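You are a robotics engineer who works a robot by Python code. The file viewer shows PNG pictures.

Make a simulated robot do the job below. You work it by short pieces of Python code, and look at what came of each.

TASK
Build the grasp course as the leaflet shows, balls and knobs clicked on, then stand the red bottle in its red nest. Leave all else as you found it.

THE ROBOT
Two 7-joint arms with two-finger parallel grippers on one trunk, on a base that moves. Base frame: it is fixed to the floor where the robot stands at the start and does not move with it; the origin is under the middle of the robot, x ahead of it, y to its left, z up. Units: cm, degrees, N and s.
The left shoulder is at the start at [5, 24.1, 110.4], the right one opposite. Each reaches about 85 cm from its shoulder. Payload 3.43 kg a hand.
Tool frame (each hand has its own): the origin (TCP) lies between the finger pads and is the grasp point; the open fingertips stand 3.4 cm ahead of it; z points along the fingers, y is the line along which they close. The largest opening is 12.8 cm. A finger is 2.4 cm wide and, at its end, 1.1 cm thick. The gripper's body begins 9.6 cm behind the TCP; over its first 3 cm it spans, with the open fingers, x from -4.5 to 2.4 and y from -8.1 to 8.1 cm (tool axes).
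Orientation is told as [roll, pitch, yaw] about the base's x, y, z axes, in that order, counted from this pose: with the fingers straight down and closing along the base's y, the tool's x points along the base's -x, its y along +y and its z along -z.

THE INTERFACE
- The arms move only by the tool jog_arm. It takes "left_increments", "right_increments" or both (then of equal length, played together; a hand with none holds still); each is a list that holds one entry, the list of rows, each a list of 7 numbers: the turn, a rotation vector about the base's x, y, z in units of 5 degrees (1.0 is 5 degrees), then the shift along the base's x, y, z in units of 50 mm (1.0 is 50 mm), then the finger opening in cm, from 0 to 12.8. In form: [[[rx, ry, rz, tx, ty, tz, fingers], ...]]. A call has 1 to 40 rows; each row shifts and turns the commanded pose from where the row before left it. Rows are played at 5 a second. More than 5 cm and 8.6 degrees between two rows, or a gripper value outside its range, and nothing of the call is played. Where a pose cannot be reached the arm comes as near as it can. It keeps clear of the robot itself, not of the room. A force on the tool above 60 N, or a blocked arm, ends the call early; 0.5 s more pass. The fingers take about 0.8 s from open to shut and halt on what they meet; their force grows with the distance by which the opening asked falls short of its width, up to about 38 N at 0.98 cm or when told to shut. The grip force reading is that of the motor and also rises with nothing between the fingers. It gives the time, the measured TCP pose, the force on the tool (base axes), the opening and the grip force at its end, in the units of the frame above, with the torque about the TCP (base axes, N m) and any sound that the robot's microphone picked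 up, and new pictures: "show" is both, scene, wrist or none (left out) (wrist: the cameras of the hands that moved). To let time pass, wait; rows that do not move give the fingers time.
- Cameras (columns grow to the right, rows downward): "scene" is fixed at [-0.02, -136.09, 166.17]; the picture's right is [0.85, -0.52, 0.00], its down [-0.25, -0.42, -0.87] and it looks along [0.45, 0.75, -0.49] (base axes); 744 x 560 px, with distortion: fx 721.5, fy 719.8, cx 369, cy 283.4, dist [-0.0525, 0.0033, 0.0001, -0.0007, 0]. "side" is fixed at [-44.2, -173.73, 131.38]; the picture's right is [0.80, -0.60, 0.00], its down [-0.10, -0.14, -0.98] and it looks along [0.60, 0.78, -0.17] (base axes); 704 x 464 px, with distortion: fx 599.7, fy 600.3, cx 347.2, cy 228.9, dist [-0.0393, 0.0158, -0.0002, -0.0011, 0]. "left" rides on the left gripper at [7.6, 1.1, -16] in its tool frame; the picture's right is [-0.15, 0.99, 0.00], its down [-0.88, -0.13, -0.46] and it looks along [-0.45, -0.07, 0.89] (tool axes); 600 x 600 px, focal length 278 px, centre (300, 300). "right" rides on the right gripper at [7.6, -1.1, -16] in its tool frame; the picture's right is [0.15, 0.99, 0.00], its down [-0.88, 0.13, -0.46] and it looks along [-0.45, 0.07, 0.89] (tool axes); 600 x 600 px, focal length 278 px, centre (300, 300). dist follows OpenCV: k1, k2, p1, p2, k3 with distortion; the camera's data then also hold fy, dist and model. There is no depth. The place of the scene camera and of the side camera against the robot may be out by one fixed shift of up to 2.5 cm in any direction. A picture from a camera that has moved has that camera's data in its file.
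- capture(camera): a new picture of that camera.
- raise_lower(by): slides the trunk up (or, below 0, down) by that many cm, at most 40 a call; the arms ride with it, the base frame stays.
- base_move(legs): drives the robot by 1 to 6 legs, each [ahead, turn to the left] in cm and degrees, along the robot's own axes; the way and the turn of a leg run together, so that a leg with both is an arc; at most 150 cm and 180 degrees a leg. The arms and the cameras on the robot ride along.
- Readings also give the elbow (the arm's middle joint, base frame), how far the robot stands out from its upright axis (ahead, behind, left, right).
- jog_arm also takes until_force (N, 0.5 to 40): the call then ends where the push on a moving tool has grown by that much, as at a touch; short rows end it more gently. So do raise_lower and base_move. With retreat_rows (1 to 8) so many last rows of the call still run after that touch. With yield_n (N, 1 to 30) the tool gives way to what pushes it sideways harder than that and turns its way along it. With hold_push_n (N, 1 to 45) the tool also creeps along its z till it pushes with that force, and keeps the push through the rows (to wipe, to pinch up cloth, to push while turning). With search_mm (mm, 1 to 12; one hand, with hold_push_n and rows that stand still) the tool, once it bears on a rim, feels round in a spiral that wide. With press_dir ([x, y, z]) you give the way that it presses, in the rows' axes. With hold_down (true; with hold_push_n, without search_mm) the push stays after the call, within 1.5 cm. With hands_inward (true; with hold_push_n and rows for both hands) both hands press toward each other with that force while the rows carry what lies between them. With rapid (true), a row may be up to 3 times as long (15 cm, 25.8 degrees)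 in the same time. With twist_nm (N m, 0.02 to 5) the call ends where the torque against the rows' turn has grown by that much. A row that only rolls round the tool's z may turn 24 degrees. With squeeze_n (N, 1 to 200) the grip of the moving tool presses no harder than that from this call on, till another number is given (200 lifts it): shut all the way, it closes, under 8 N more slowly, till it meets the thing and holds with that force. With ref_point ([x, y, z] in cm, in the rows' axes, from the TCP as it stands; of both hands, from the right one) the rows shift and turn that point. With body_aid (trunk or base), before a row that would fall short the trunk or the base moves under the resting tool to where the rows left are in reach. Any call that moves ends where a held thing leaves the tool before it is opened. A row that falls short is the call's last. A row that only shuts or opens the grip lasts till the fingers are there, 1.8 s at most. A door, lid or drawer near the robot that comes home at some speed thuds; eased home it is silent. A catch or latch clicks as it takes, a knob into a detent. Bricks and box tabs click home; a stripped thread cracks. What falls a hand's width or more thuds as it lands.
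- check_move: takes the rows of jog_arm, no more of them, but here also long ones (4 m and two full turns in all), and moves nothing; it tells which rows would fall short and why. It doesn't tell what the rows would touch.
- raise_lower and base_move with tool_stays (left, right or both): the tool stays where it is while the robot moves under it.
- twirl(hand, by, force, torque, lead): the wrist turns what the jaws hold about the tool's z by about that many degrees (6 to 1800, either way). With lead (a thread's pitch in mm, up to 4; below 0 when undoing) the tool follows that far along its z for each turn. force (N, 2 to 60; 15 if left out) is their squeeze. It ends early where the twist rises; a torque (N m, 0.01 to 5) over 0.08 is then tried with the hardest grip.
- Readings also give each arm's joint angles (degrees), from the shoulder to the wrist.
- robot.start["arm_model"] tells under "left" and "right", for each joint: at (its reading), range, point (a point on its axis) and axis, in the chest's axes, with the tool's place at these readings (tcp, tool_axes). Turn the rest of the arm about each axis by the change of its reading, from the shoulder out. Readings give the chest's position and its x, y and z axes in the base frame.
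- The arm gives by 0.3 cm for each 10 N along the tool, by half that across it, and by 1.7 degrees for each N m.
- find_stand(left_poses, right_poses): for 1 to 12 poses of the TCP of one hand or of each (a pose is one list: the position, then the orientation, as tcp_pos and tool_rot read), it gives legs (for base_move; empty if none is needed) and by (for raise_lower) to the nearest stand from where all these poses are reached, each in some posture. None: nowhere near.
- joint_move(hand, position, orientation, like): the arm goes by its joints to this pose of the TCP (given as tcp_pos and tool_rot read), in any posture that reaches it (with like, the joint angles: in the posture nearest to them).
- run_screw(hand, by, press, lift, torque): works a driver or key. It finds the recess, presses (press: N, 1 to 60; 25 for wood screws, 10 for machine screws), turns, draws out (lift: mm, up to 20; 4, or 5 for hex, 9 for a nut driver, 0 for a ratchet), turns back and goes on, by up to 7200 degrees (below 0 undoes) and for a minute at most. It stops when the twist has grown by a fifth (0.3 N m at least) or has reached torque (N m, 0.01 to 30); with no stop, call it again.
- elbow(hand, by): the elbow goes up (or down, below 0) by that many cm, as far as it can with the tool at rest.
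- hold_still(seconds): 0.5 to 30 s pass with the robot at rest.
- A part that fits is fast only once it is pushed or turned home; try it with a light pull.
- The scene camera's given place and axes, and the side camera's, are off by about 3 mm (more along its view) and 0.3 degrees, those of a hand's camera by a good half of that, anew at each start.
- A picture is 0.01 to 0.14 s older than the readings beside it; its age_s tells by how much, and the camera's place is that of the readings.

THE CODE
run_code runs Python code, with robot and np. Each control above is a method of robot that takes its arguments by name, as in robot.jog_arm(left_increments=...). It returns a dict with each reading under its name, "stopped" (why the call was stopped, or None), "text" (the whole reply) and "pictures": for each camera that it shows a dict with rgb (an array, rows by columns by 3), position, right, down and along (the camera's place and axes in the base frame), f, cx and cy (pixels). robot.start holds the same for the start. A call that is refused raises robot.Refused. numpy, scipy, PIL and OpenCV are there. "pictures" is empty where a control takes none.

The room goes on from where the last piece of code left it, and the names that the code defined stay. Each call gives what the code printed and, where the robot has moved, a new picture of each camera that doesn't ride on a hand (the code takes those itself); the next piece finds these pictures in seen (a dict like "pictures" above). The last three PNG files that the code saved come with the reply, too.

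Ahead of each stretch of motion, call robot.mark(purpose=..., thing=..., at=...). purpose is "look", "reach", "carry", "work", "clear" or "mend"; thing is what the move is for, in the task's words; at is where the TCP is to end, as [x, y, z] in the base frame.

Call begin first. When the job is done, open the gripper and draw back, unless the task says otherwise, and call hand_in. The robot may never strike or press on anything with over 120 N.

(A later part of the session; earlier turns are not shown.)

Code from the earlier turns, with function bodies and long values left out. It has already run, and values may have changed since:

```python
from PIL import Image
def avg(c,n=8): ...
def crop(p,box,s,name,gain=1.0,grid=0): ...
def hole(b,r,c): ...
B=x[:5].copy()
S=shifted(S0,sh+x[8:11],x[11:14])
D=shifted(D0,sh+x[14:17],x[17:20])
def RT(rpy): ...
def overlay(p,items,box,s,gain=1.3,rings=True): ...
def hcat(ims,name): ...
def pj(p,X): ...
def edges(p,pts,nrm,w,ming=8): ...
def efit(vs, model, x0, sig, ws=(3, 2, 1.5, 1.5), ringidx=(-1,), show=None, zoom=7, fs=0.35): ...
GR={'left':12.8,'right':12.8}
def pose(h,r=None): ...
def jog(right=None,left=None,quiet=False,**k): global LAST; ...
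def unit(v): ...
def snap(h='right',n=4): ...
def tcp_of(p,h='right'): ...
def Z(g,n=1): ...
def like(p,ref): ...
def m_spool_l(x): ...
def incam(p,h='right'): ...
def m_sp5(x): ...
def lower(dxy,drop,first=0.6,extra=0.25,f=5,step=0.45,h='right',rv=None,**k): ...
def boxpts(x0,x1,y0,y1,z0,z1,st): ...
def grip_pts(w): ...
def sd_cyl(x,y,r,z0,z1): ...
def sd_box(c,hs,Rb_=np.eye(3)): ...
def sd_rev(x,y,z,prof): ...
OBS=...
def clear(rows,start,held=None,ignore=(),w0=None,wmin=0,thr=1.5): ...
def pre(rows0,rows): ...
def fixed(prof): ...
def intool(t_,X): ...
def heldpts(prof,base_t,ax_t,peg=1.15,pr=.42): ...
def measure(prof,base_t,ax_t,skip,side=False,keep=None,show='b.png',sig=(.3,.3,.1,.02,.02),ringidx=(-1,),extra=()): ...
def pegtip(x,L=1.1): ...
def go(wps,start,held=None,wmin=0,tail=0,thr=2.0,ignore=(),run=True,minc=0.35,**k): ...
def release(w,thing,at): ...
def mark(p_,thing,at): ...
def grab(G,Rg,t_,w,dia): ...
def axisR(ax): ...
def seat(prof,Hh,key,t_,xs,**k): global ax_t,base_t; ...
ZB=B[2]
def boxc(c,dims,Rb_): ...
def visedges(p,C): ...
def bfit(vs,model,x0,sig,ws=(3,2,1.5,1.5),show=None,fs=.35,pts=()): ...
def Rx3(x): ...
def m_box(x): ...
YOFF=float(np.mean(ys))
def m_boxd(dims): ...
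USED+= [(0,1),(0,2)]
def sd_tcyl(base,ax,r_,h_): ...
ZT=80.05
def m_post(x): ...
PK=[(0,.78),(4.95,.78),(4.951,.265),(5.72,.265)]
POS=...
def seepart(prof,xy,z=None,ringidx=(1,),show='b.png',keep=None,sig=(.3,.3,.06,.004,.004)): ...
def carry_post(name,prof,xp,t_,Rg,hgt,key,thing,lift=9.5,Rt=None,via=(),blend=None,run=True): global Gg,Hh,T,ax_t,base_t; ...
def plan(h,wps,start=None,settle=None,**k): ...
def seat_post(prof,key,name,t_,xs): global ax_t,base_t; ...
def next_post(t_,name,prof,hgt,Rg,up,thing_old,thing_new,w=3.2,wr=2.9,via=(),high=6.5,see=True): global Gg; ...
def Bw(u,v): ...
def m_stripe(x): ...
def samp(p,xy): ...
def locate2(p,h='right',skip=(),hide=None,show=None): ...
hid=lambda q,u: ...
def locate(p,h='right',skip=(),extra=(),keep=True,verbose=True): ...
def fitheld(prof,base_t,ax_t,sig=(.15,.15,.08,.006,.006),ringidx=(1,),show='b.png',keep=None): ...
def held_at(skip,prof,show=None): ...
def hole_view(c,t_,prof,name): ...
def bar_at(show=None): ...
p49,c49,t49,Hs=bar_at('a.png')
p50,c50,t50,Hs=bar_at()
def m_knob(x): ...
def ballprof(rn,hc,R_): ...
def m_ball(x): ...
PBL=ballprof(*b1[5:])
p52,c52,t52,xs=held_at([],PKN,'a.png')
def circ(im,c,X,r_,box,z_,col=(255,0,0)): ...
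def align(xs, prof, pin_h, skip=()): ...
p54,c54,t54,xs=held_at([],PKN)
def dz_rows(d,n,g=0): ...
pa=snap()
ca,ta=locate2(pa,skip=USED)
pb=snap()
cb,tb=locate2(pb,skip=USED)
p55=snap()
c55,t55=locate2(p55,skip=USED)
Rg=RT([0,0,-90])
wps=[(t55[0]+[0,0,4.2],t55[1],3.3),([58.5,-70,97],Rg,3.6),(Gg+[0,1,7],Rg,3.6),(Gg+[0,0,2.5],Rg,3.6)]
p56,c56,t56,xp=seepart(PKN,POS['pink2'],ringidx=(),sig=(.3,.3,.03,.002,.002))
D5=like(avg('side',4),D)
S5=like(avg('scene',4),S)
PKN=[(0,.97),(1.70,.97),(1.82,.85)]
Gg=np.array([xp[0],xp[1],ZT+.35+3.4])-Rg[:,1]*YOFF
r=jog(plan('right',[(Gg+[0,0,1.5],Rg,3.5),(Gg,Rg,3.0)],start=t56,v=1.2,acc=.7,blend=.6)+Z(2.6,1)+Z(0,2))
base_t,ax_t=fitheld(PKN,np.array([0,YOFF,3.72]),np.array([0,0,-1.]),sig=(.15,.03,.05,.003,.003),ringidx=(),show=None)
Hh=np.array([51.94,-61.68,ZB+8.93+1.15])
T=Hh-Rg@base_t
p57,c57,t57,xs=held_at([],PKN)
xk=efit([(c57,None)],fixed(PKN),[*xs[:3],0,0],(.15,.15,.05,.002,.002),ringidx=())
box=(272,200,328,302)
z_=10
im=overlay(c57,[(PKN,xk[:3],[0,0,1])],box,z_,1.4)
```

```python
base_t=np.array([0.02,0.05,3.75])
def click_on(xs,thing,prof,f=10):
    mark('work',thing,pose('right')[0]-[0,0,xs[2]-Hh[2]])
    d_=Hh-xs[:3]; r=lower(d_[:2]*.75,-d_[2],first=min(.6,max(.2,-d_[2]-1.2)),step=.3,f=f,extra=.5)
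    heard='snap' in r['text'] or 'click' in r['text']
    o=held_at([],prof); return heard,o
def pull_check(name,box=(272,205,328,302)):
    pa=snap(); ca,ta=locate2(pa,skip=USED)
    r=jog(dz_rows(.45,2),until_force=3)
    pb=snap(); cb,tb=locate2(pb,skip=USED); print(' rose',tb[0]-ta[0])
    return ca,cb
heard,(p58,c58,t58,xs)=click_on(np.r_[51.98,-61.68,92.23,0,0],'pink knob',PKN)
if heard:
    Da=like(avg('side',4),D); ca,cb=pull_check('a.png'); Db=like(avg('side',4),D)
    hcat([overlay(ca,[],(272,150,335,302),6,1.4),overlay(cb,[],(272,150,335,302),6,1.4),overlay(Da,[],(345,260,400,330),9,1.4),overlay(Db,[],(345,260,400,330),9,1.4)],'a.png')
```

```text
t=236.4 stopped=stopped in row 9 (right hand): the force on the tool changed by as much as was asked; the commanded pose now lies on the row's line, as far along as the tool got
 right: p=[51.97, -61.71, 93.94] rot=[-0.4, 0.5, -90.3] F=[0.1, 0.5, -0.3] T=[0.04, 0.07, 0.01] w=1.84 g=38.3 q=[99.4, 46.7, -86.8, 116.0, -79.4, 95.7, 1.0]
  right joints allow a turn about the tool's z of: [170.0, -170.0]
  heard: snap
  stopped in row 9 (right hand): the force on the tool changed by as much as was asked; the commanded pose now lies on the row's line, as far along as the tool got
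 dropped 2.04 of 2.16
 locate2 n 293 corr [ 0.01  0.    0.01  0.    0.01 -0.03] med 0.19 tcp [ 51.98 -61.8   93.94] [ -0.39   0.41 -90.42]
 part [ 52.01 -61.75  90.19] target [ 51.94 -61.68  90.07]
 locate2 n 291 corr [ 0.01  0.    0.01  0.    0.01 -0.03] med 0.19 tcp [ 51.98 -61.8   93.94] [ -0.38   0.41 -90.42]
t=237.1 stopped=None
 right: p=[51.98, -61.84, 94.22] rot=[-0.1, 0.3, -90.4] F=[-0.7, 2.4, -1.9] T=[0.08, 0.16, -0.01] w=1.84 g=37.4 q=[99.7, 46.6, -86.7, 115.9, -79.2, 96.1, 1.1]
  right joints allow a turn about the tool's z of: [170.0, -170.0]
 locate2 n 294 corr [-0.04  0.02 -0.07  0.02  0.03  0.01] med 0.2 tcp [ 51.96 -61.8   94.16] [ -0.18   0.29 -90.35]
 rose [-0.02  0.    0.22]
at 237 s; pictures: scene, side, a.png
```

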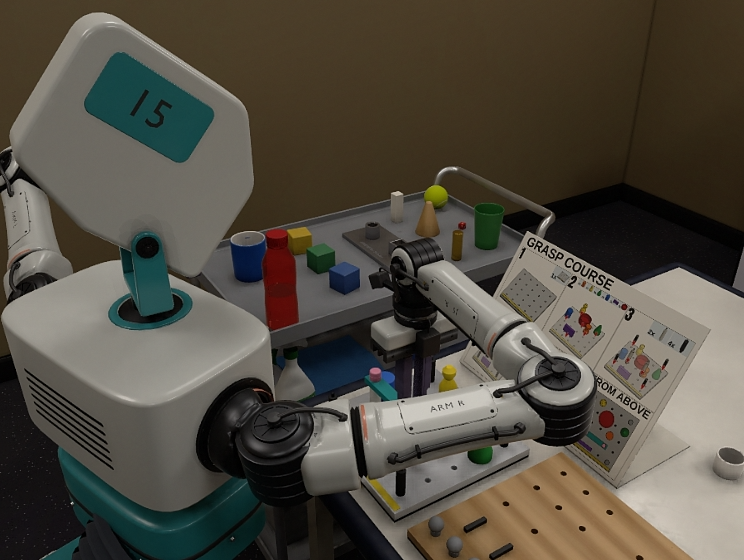

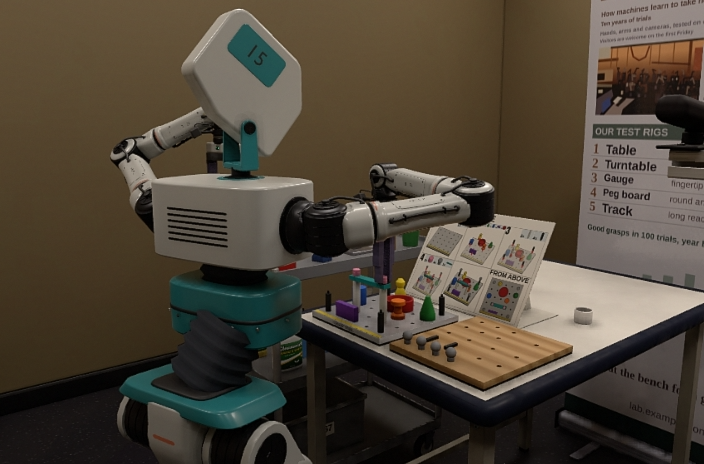

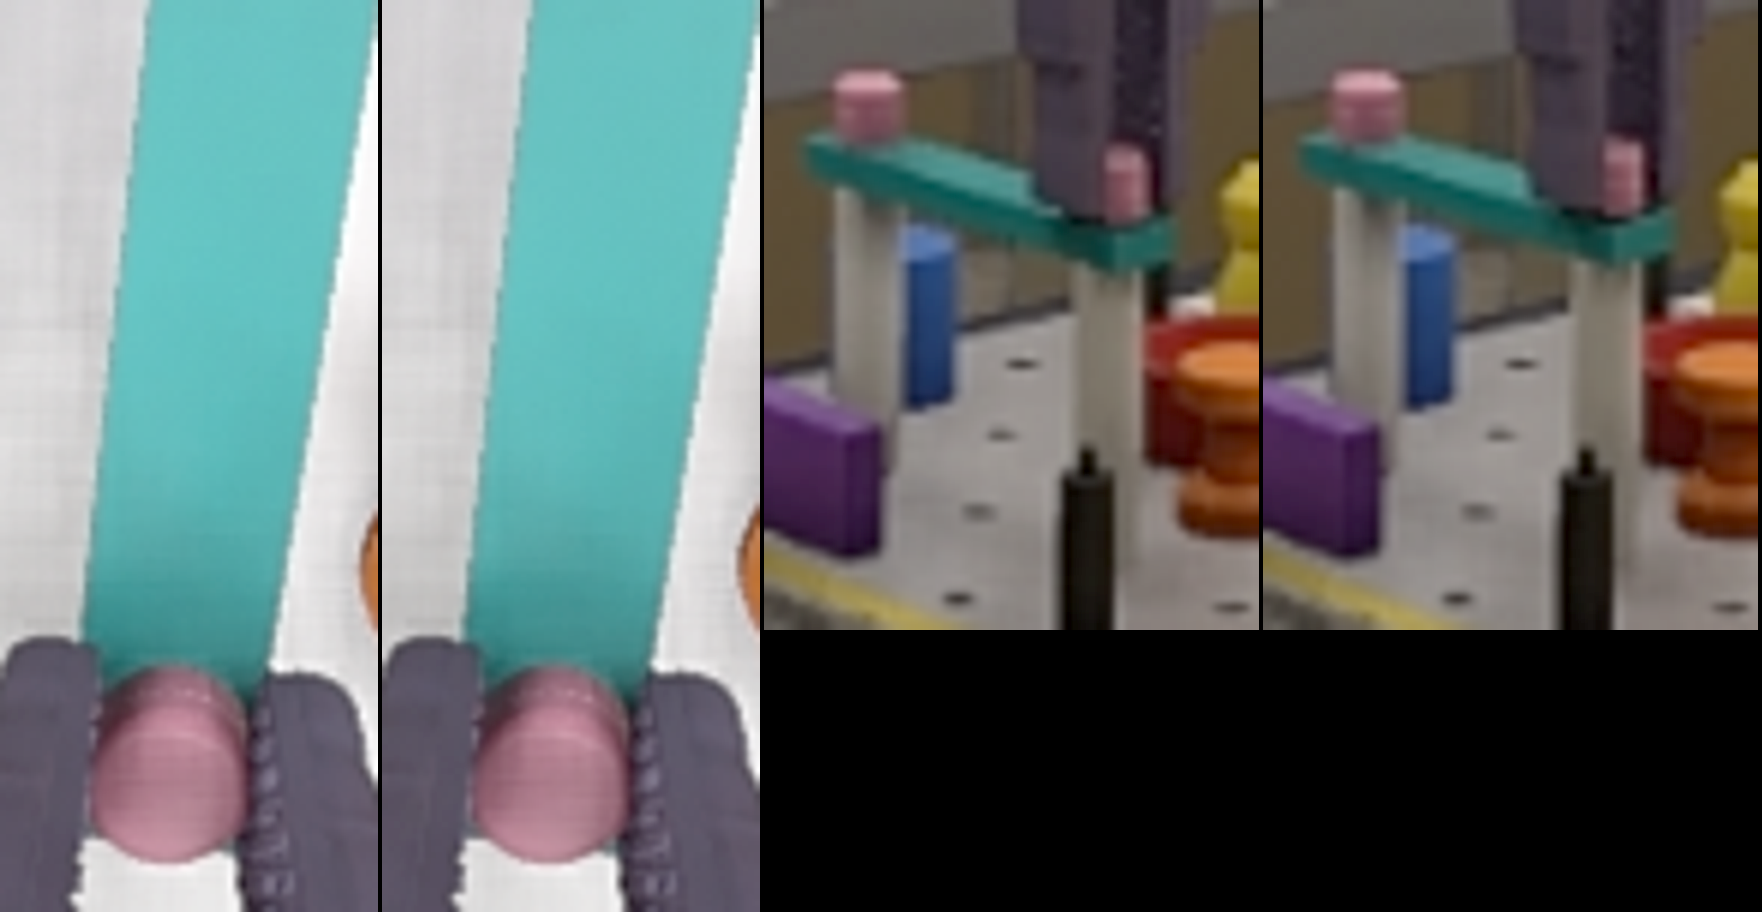

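```python
r=jog(dz_rows(-.6,3),until_force=5)
p59=snap(); c59,t59=locate2(p59,skip=USED)
OBS['knob2']=sd_cyl(*Hh[:2],.97,Hh[2],Hh[2]+1.95)
KP={}
for key,vs in (((0,0),[c49,c52,c57,c50,S5]),((4,0),[c49,c52,c57,c50,S5]),((4,4),[c49,c50,c57,c58,S5]),((0,4),[D5,c57,c58])):
    KP[key]=efit([(v,None) for v in vs],fixed(PK),[*hole(B,*key),0,0],[.06,.06,.02,.003,.003],ringidx=(1,),show='a.png' if key==(0,4) else None,ws=(2,1.5,1.5)); print(key,KP[key][:3]-hole(B,*key))
def to_ball(t_,name,up,thing_old,wr,via=()):
    global Gg,Rg
    Rg=RT([0,0,-90]); Gg=np.array([*POS[name],ZT+.7+3.4]); g0=GR['right']; GR['right']=wr
    wps=[(t_[0]+[0,0,up],t_[1],wr)]+[(v,Rg,4.0) for v in via]+[(Gg+[0,0,6.5],Rg,4.0),(Gg+[0,0,2.5],Rg,4.0)]; bl=[1.8]+[6]*len(via)+[2.4]
    rows=plan('right',wps,start=t_,blend=bl); best=clear(rows+[[0,0,0,0,0,-.5,4.]],t_,thr=1.6,ignore=('table','tray','board'))
    t=robot.check_move(right_increments=[rows])['text']
    if any(v[0]<.5 for v in best.values()) or 'every row' not in t: GR['right']=g0; raise RuntimeError('tight '+t)
    release(wr,thing_old,t_[0]+[0,0,up]); mark('reach','ball',Gg)
    r=jog(rows)
    if r['stopped']: raise RuntimeError(r['stopped'])
    return seepart(PBL,POS[name],ringidx=(),sig=(.3,.3,.03,.002,.002))
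p60,c60,t60,xp=to_ball(t59,'ball1',4.2,'pink knob',3.3,via=[[50,-71,96]])
```

```text
t=237.9 stopped=None
 right: p=[51.94, -61.7, 93.99] rot=[0.0, 0.3, -90.4] F=[-1.3, 0.7, 4.0] T=[0.03, 0.12, -0.01] w=1.84 g=37.8 q=[99.4, 46.5, -86.8, 116.1, -79.7, 95.8, 1.3]
  right joints allow a turn about the tool's z of: [170.0, -170.0]
 locate2 n 293 corr [-0.   -0.   -0.03  0.02  0.04  0.03] med 0.22 tcp [ 51.93 -61.77  93.93] [ -0.06   0.24 -90.4 ]
 fit [46.339, -45.511, 79.982, 0.003, -0.0] sd [0.008, 0.008, 0.017, 0.002, 0.002] n 449 med 0.1
(0, 0) [-0.06  0.03 -0.01]
 fit [67.994, -45.337, 79.961, -0.002, 0.0] sd [0.012, 0.007, 0.015, 0.002, 0.002] n 552 med 0.15
(4, 0) [ 0.   -0.01 -0.03]
 fit [68.2, -66.917, 79.996, -0.002, 0.001] sd [0.014, 0.013, 0.015, 0.002, 0.002] n 408 med 0.21
(4, 4) [-0.01  0.01  0.01]
 fit [46.635, -67.125, 79.984, 0.001, 0.002] sd [0.013, 0.017, 0.018, 0.003, 0.003] n 205 med 0.17
(0, 4) [ 0.02  0.01 -0.01]
 clearances [((0.68, 1), ('knob2', 'fing')), ((0.76, 13), ('sup', 'fing')), ((0.77, 0), ('bar', 'fing')), ((0.82, 13), ('ball1', 'fing')), ((1.25, 0), ('W13', 'fing'))]
t=241.8 stopped=None
 right: p=[46.77, -76.61, 86.49] rot=[-0.1, -0.1, -89.9] F=[-0.5, -0.2, 0.1] T=[-0.02, -0.01, 0.01] w=4.0 g=0.0 q=[88.6, 80.5, -88.7, 139.4, -90.2, 90.2, -10.6]
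  right joints allow a turn about the tool's z of: [180.0, -160.0]
 locate2 n 125 corr [-0.03  0.07 -0.05  0.04  0.01 -0.01] med 0.25 tcp [ 46.74 -76.53  86.45] [ -0.04  -0.1  -89.89]
 fit [46.695, -76.629, 80.049, -0.0, 0.0] sd [0.008, 0.015, 0.029, 0.002, 0.002] n 123 med 0.13
 off expected [-0.    0.01]
at 242 s; pictures: scene, side, a.png, b.png
```

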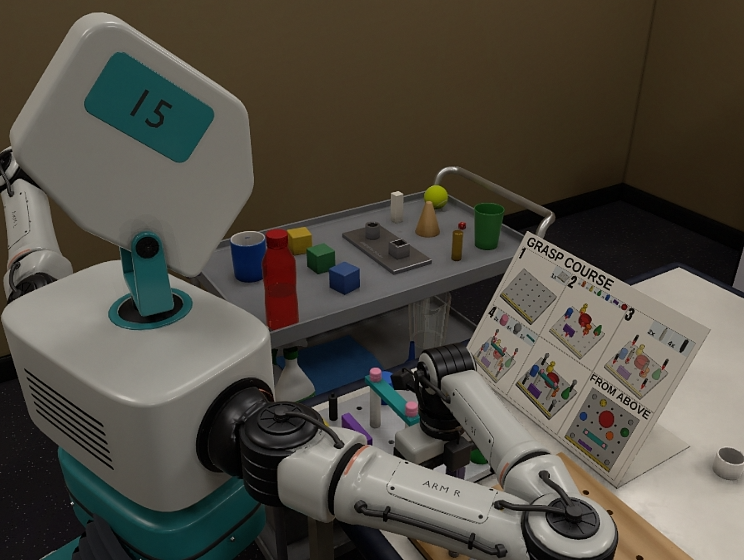

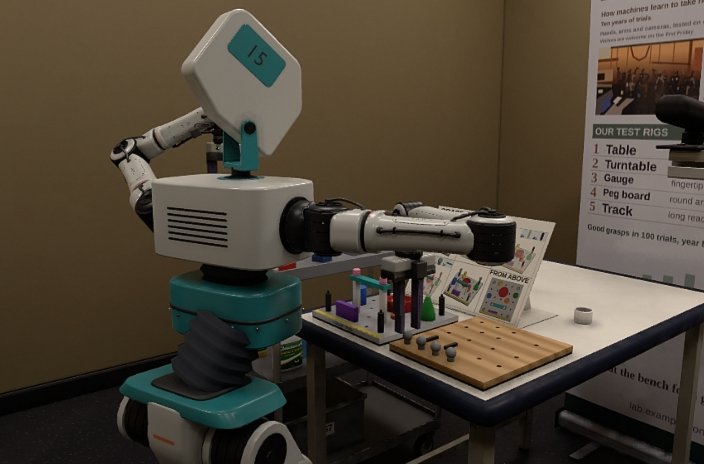

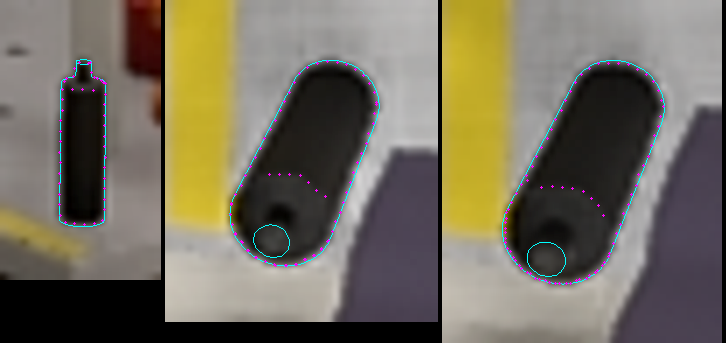

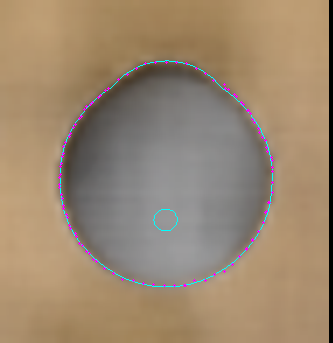

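```python
def carry_ball(name,xp,t_,key,via,lift=8,blend=None):
    global Gg,base_t,ax_t,Hh,T
    Gg=np.array([xp[0],xp[1],xp[2]+.7+3.4])-Rg[:,1]*YOFF; OBS.pop(name,None)
    base_t,ax_t=np.array([0,YOFF,4.1]),np.array([0,0,-1.])
    Hh=KP[key][:3]+unit([*KP[key][3:],1])*4.95; Hh[2]=ZB+4.95; T=Hh-Rg@base_t
    mk=lambda T:[(Gg+[0,0,lift],Rg,0)]+[(v,Rg,0) for v in via]+[(T+[0,0,5],Rg,0),(T+[0,0,2.0],Rg,0)]
    bl=[4]+[7]*len(via)+[2.4] if blend is None else blend
    g0=GR['right']; GR['right']=0; rows=plan('right',mk(T),start=(Gg,Rg),blend=bl)
    best=clear(rows,(Gg,Rg),heldpts(PBL,base_t,ax_t,peg=0),wmin=2.4,thr=2.2,ignore=('table','tray','board')); GR['right']=g0
    if any(v[0]<.9 for v in best.values()): raise RuntimeError('tight')
    grab(Gg,Rg,t_,3.4,2.38)
    base_t,ax_t=fitheld(PBL,base_t,ax_t,sig=(.15,.03,.06,.01,.003),ringidx=(),show=None); print(' held',base_t,ax_t)
    T=Hh-Rg@base_t; mark('carry','ball',T)
    go(mk(T),(Gg,Rg),None,wmin=2.4,blend=bl,thr=.5)
    p,c,t_,xs=held_at([],PBL)
    box=(272,215,328,302); z_=10; im=overlay(c,[(PBL,xs[:3],[xs[3],xs[4],1]),(PK,KP[key][:3],[0,0,1])],box,z_,1.5,rings=False); Image.fromarray(im).save('a.png')
    return p,c,t_,xs
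p61,c61,t61,xs=carry_ball('ball1',xp,t60,(4,0),via=[[60,-72,93.5]],lift=8.5)
```

```text
clearances [((1.34, 20), ('K40', 'held')), ((1.59, 0), ('sup', 'fing')), ((2.1, 1), ('ball2', 'held')), ((2.13, 18), ('K40', 'fing'))]
t=244.5 stopped=None
 right: p=[46.81, -76.54, 84.05] rot=[-0.2, -0.1, -89.9] F=[-0.3, 0.2, 0.0] T=[0.01, 0.03, 0.0] w=2.12 g=38.0 q=[85.0, 80.6, -90.9, 139.2, -94.9, 87.0, -10.6]
  right joints allow a turn about the tool's z of: [180.0, -160.0]
 fit [-0.038, -0.037, -4.105, -0.002, 0.0] sd [0.025, 0.01, 0.05, 0.008, 0.003] n 134 med 0.22
 held [-0.04  0.04  4.1 ] [-0. -0. -1.]
 clearances []
  21 every row is in reach
t=248.8 stopped=None
 right: p=[68.14, -45.5, 90.89] rot=[-0.2, -0.1, -90.0] F=[0.1, 0.1, -0.3] T=[0.02, 0.0, 0.02] w=2.12 g=37.8 q=[93.9, 6.9, -89.1, 46.8, -88.1, 93.8, -29.4]
  right joints allow a turn about the tool's z of: [200.0, -140.0]
 locate2 n 183 corr [-0.06 -0.01 -0.02  0.02  0.04  0.  ] med 0.25 tcp [ 68.04 -45.46  90.9 ] [ -0.15  -0.14 -89.96]
 part [ 68.06 -45.51  86.8 ] target [ 67.98 -45.34  84.94]
at 249 s; pictures: scene, side, a.png
```

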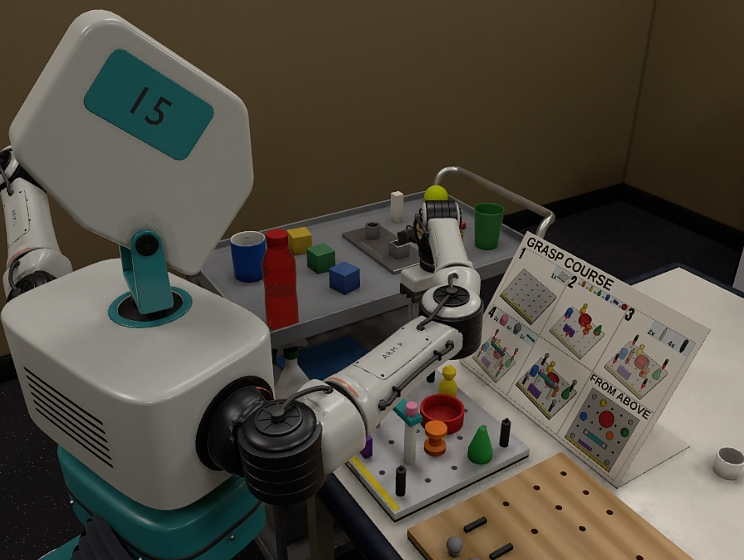

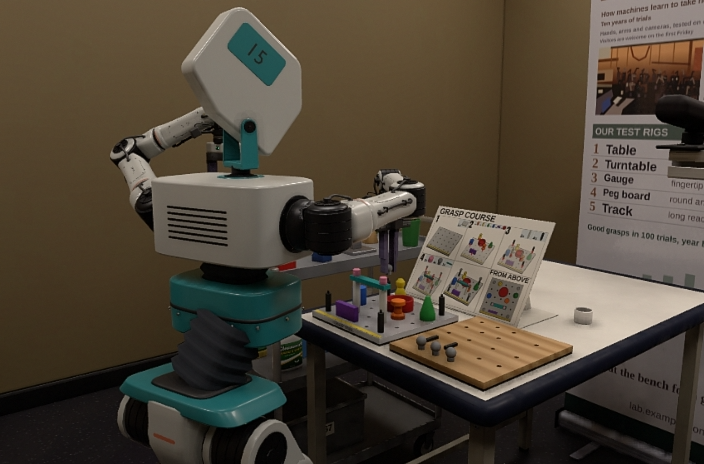

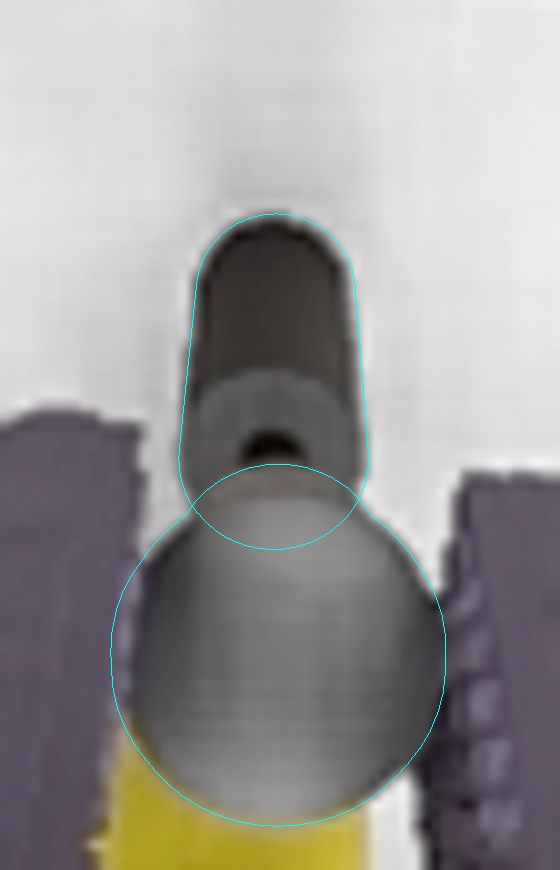

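```python
def put_ball(xs):
    if np.linalg.norm((Hh-xs[:3])[:2])>.07:
        p,c,t_,xs=align(xs,PBL,.78)
        if np.linalg.norm((Hh-xs[:3])[:2])>.15: raise RuntimeError('off')
    return click_on(xs,'ball',PBL)
heard,(p62,c62,t62,xs)=put_ball(xs); print(heard)
box=(272,215,328,302); Image.fromarray(overlay(c62,[(PBL,xs[:3],[xs[3],xs[4],1]),(PK,KP[(4,0)][:3],[0,0,1])],box,10,1.5,rings=False)).save('a.png')
```

```text
locate2 n 178 corr [-0.04 -0.02 -0.02  0.02  0.02  0.02] med 0.23 tcp [ 67.95 -45.34  90.31] [ -0.18  -0.14 -89.92]
 part [ 67.98 -45.39  86.2 ] target [ 67.98 -45.34  84.94]
t=252.1 stopped=stopped in row 8 (right hand): the force on the tool changed by as much as was asked; the commanded pose now lies on the row's line, as far along as the tool got
 right: p=[67.91, -45.26, 89.13] rot=[-0.2, -0.1, -89.9] F=[-0.3, 0.1, 1.6] T=[-0.03, -0.01, -0.01] w=2.12 g=38.2 q=[92.2, 6.7, -89.7, 47.1, -88.8, 92.0, -29.1]
  right joints allow a turn about the tool's z of: [200.0, -140.0]
  heard: snap
  stopped in row 8 (right hand): the force on the tool changed by as much as was asked; the commanded pose now lies on the row's line, as far along as the tool got
 dropped 1.18 of 1.26
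 locate2 n 173 corr [-0.03  0.05 -0.02  0.04 -0.   -0.04] med 0.28 tcp [ 67.88 -45.28  89.08] [ -0.08  -0.11 -89.98]
 part [ 67.91 -45.32  84.98] target [ 67.98 -45.34  84.94]
True
at 252 s; pictures: scene, side, a.png
```

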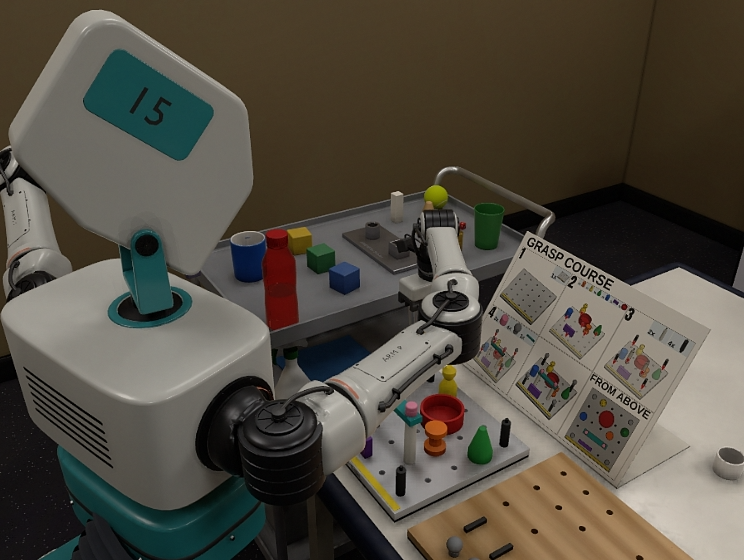

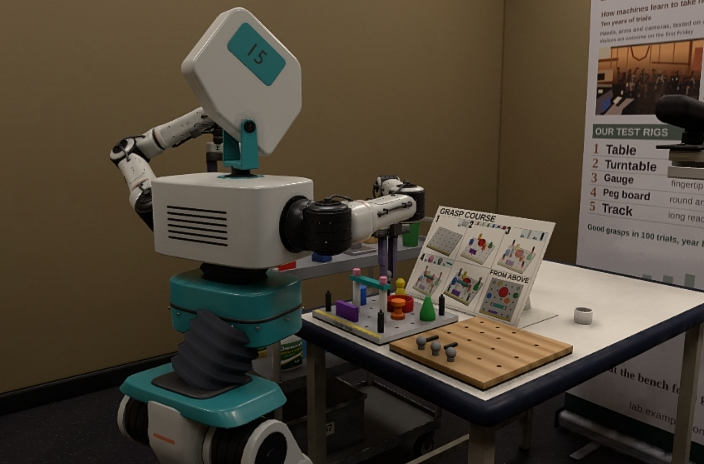

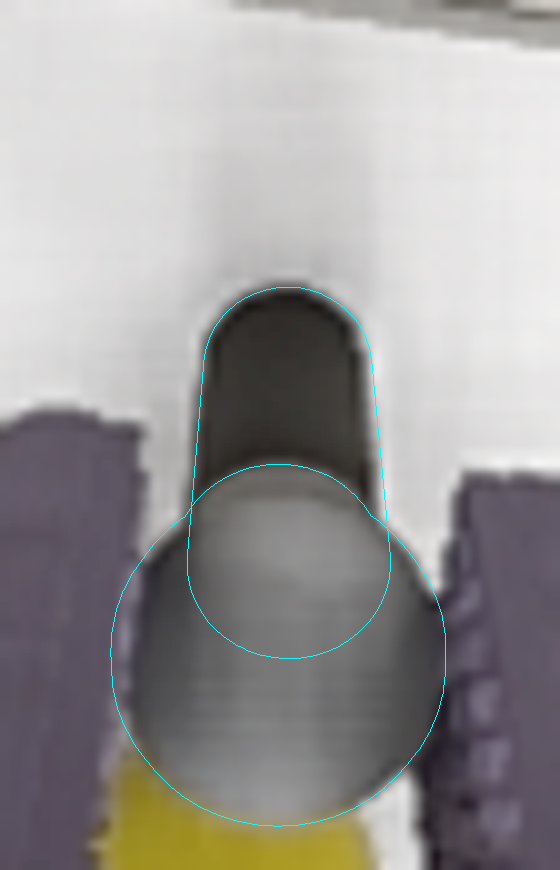

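```python
def pull_ball(key,ca):
    X=KP[key][:3]+.78*tcp_of(ca)[1][:,0]; u0=pj(ca,X[None])
    def foot(c):
        q=np.c_[u0[0,0]+np.arange(-1.5,1.6,.75),np.full(5,u0[0,1])]; e_,ok=edges(c,q,np.tile([0,1.],(5,1)),3.5); return e_[:,1].mean()
    r=jog(dz_rows(.55,2),until_force=3,quiet=True); print(r['right_contact_force'],r['stopped'],[l for l in r['text'].split('\n') if 'heard' in l])
    pb=snap(); cb,tb=locate2(pb,skip=USED)
    stay=pj(cb,X[None])[0,1]-u0[0,1]; seen_=foot(cb)-foot(ca); print(' rose',tb[0]-tcp_of(ca)[0],'foot shift if it stayed',round(stay,2),'seen',round(seen_,2))
    hcat([overlay(ca,[],(272,215,328,302),8,1.5),overlay(cb,[],(272,215,328,302),8,1.5)],'c.png')
    if abs(seen_)>abs(stay)*.45 or abs(stay)<.6: raise RuntimeError('pull unclear')
    r=jog(dz_rows(-.8,3),until_force=5,quiet=True); print(r['right_contact_force'],r['stopped'],[l for l in r['text'].split('\n') if 'heard' in l])
    p=snap(); c,t_=locate2(p,skip=USED); print(' back to',t_[0]-tcp_of(ca)[0])
    if t_[0][2]-tcp_of(ca)[0][2]>.15: raise RuntimeError('not back')
    OBS['B%d%d'%key]=sd_rev(*Hh,[(0,.8),(.7,.8),(.701,1.19),(3.0,1.19)]); return t_
t63=pull_ball((4,0),c62)
```

```text
[0.6, -0.8, 0.3] None []
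 locate2 n 173 corr [ 0.    0.02 -0.04  0.04 -0.02 -0.04] med 0.28 tcp [ 67.9  -45.28  89.56] [ -0.16  -0.09 -89.97]
 rose [0.02 0.   0.48] foot shift if it stayed -1.4 seen -0.07
[0.5, -0.4, 0.4] stopped in row 3 (right hand): the force on the tool changed by as much as was asked; the commanded pose now lies on the row's line, as far along as the tool got []
 locate2 n 173 corr [-0.05  0.   -0.04  0.03  0.   -0.05] med 0.3 tcp [ 67.91 -45.27  89.11] [ -0.17  -0.1  -89.99]
 back to [0.03 0.01 0.03]
at 255 s; pictures: scene, side, c.png
```

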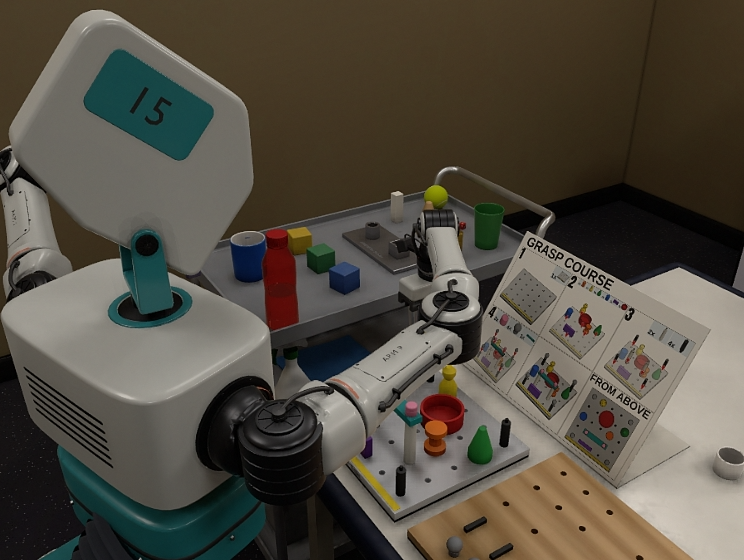

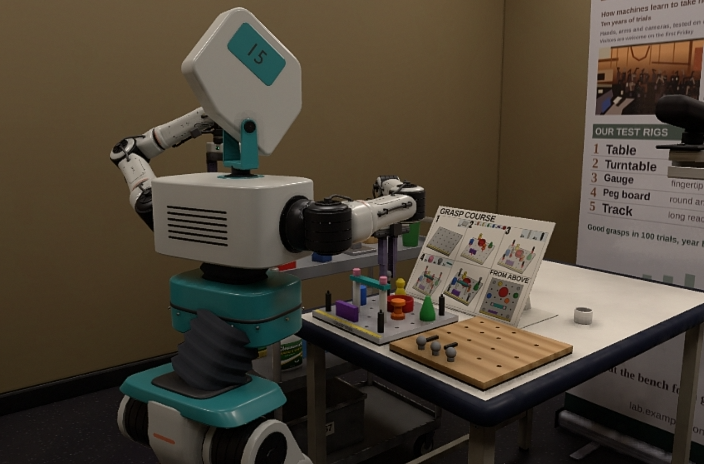

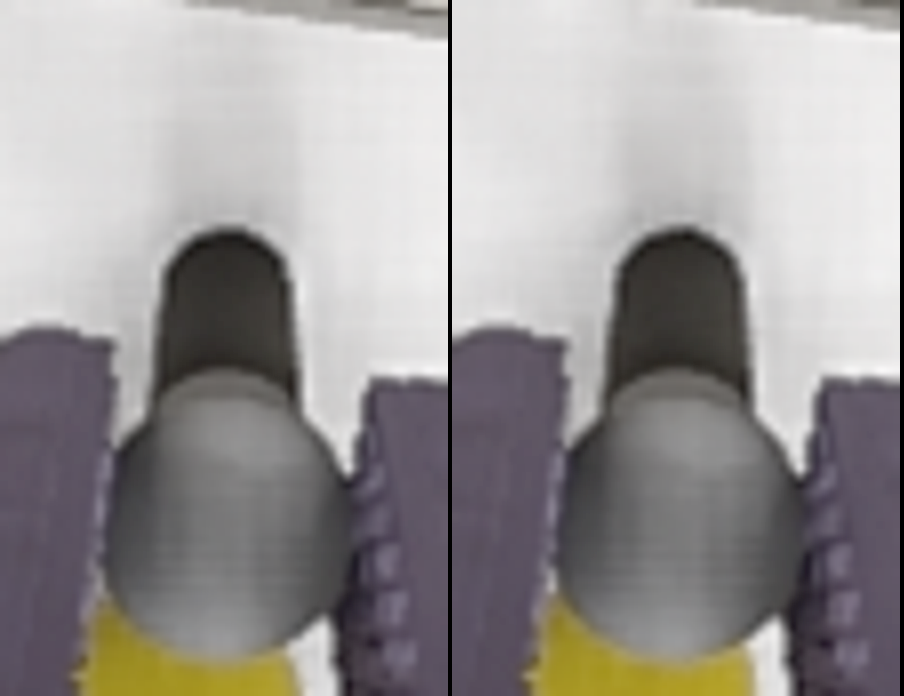

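```python
p64,c64,t64,xp=to_ball(t63,'ball2',5.0,'ball',3.8,via=[[60,-73,93]])
assert np.linalg.norm(xp[:2]-POS['ball2'])<.3
p65,c65,t65,xs=carry_ball('ball2',xp,t64,(4,4),via=[],lift=8.5)
```

```text
clearances [((0.63, 0), ('B40', 'fing')), ((0.66, 21), ('sup', 'fing')), ((0.82, 21), ('ball2', 'fing')), ((1.4, 0), ('K40', 'fing'))]
t=259.4 stopped=None
 right: p=[46.67, -81.13, 86.6] rot=[-0.1, 0.0, -89.9] F=[0.0, -0.3, 0.4] T=[-0.01, -0.02, 0.01] w=3.95 g=0.0 q=[85.6, 91.7, -86.4, 140.1, -90.5, 89.2, -21.1]
  right joints allow a turn about the tool's z of: [190.0, -150.0]
 locate2 n 72 corr [-0.02  0.09 -0.1   0.03  0.03 -0.01] med 0.38 tcp [ 46.61 -81.12  86.51] [ -0.09   0.08 -89.93]
 fit [46.734, -81.108, 80.048, -0.0, 0.0] sd [0.008, 0.015, 0.029, 0.002, 0.002] n 126 med 0.13
 off expected [-0.03 -0.  ]
 clearances [((1.34, 15), ('K44', 'held')), ((1.53, 0), ('sup', 'fing')), ((2.1, 1), ('ball3', 'held')), ((2.13, 15), ('K44', 'fing'))]
t=261.6 stopped=None
 right: p=[46.86, -81.07, 84.45] rot=[-0.1, 0.0, -89.9] F=[-0.3, 0.2, 0.0] T=[0.0, -0.02, 0.0] w=2.13 g=38.2 q=[82.3, 91.2, -88.8, 139.5, -94.8, 85.6, -21.0]
  right joints allow a turn about the tool's z of: [190.0, -150.0]
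 fit [-0.014, -0.026, -4.151, 0.001, 0.001] sd [0.024, 0.01, 0.05, 0.008, 0.003] n 131 med 0.17
 held [-0.01  0.03  4.15] [ 0. -0. -1.]
 clearances []
  16 every row is in reach
t=264.9 stopped=None
 right: p=[68.05, -66.94, 91.27] rot=[0.3, 0.1, -89.9] F=[0.4, -0.3, -0.1] T=[-0.03, 0.0, -0.01] w=2.13 g=37.9 q=[93.4, 46.2, -87.3, 84.1, -88.4, 95.2, -31.4]
  right joints allow a turn about the tool's z of: [200.0, -140.0]
 locate2 n 205 corr [ 0.06  0.01  0.04  0.04 -0.05 -0.03] med 0.35 tcp [ 68.17 -66.9   91.19] [  0.37   0.15 -89.97]
 part [ 68.22 -66.91  87.04] target [ 68.19 -66.91  84.94]
at 265 s; pictures: scene, side, b.png, a.png
```

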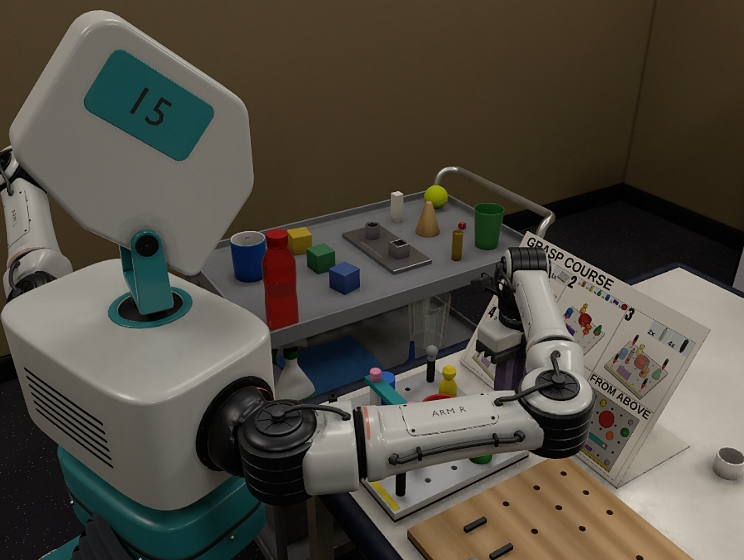

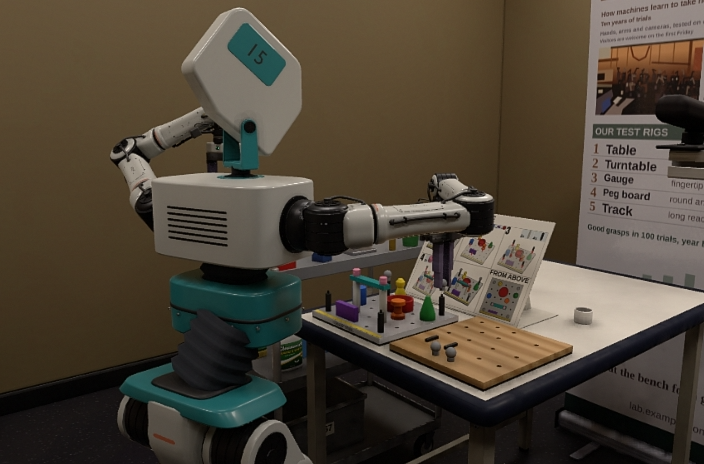

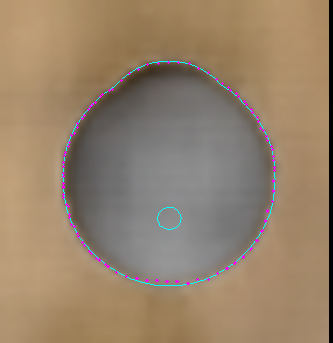

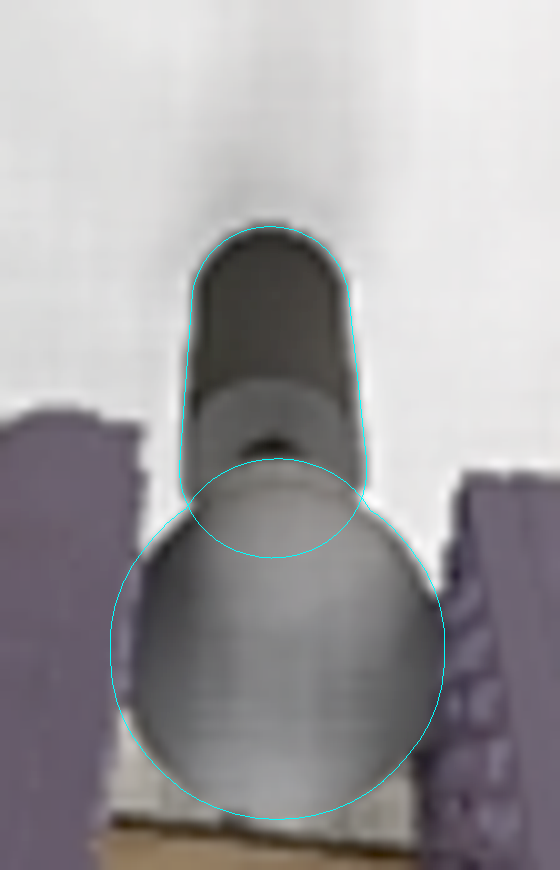

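```python
heard,(p66,c66,t66,xs)=put_ball(xs); print(heard)
assert heard and abs(xs[2]-Hh[2])<.2
t67=pull_ball((4,4),c66)
p68,c68,t68,xp=to_ball(t67,'ball3',4.8,'ball',3.8,via=[])
assert np.linalg.norm(xp[:2]-POS['ball3'])<.3
p69,c69,t69,xs=carry_ball('ball3',xp,t68,(0,0),via=[[45,-62,94]],lift=9)
```

```text
t=267.4 stopped=stopped in row 9 (right hand): the force on the tool changed by as much as was asked; the commanded pose now lies on the row's line, as far along as the tool got
 right: p=[68.25, -66.9, 89.26] rot=[0.4, 0.0, -89.8] F=[-0.5, -0.2, 3.2] T=[-0.04, 0.03, 0.01] w=2.13 g=38.0 q=[91.5, 46.4, -87.7, 84.4, -89.6, 93.2, -31.3]
  right joints allow a turn about the tool's z of: [200.0, -140.0]
  heard: snap
  stopped in row 9 (right hand): the force on the tool changed by as much as was asked; the commanded pose now lies on the row's line, as far along as the tool got
 dropped 2.01 of 2.1
 locate2 n 178 corr [-0.02  0.07 -0.04  0.03  0.05 -0.13] med 0.39 tcp [ 68.2  -66.92  89.27] [  0.34   0.05 -89.98]
 part [ 68.25 -66.93  85.11] target [ 68.19 -66.91  84.94]
True
[0.2, 0.3, -1.2] None []
 locate2 n 185 corr [ 0.02  0.01 -0.06 -0.01  0.02 -0.05] med 0.44 tcp [ 68.18 -66.98  89.84] [  0.28   0.08 -90.02]
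 rose [-0.02 -0.06  0.57] foot shift if it stayed -2.14 seen -0.03
[0.3, 0.0, 3.8] None []
 locate2 n 181 corr [ 0.    0.02 -0.05 -0.02  0.03 -0.02] med 0.4 tcp [ 68.21 -66.94  89.3 ] [  0.34   0.07 -90.02]
 back to [ 0.   -0.02  0.04]
 clearances [((0.61, 16), ('sup', 'fing')), ((0.69, 1), ('B44', 'fing')), ((0.82, 16), ('ball3', 'fing')), ((1.38, 0), ('green', 'fing')), ((1.6, 0), ('K44', 'fing'))]
t=273.2 stopped=None
 right: p=[46.78, -85.57, 86.37] rot=[0.1, -0.2, -90.1] F=[-0.3, 0.2, 0.0] T=[0.02, -0.02, 0.0] w=3.95 g=0.1 q=[84.9, 100.6, -85.6, 138.4, -90.0, 89.2, -31.5]
  right joints allow a turn about the tool's z of: [200.0, -140.0]
 locate2 n 0 corr [0. 0. 0. 0. 0. 0.] med None tcp [ 46.78 -85.61  86.34] [  0.05  -0.27 -89.97]
 fit [46.774, -85.656, 80.054, -0.0, 0.0] sd [0.008, 0.015, 0.029, 0.002, 0.002] n 124 med 0.14
 off expected [-0.03 -0.08]
 clearances [((1.32, 17), ('K00', 'held')), ((1.5, 0), ('sup', 'fing')), ((2.03, 0), ('ball4', 'held')), ((2.12, 19), ('K00', 'fing')), ((2.19, 0), ('ball4', 'fing'))]
t=275.7 stopped=None
 right: p=[46.86, -85.59, 84.1] rot=[-0.2, 0.4, -89.9] F=[0.0, 0.2, -0.7] T=[-0.02, 0.03, 0.01] w=2.13 g=38.2 q=[82.1, 100.9, -88.4, 138.0, -93.2, 84.6, -32.2]
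  right joints allow a turn about the tool's z of: [200.0, -140.0]
 fit [-0.038, -0.027, -4.13, 0.001, 0.001] sd [0.026, 0.011, 0.051, 0.009, 0.003] n 125 med 0.25
 held [-0.04  0.03  4.13] [ 0. -0. -1.]
 clearances []
  20 every row is in reach
t=279.8 stopped=None
 right: p=[46.6, -45.48, 91.19] rot=[-0.2, 0.1, -89.9] F=[-0.3, 0.1, 0.2] T=[0.0, 0.02, 0.0] w=2.13 g=37.3 q=[94.9, 15.1, -87.8, 99.7, -84.6, 92.5, 15.3]
  right joints allow a turn about the tool's z of: [160.0, -180.0]
 locate2 n 122 corr [-0.05  0.06 -0.01  0.05  0.04 -0.08] med 0.25 tcp [ 46.53 -45.45  91.11] [ -0.22   0.1  -89.94]
 part [ 46.54 -45.48  86.98] target [ 46.35 -45.51  84.94]
at 280 s; pictures: scene, side, c.png, b.png, a.png
```

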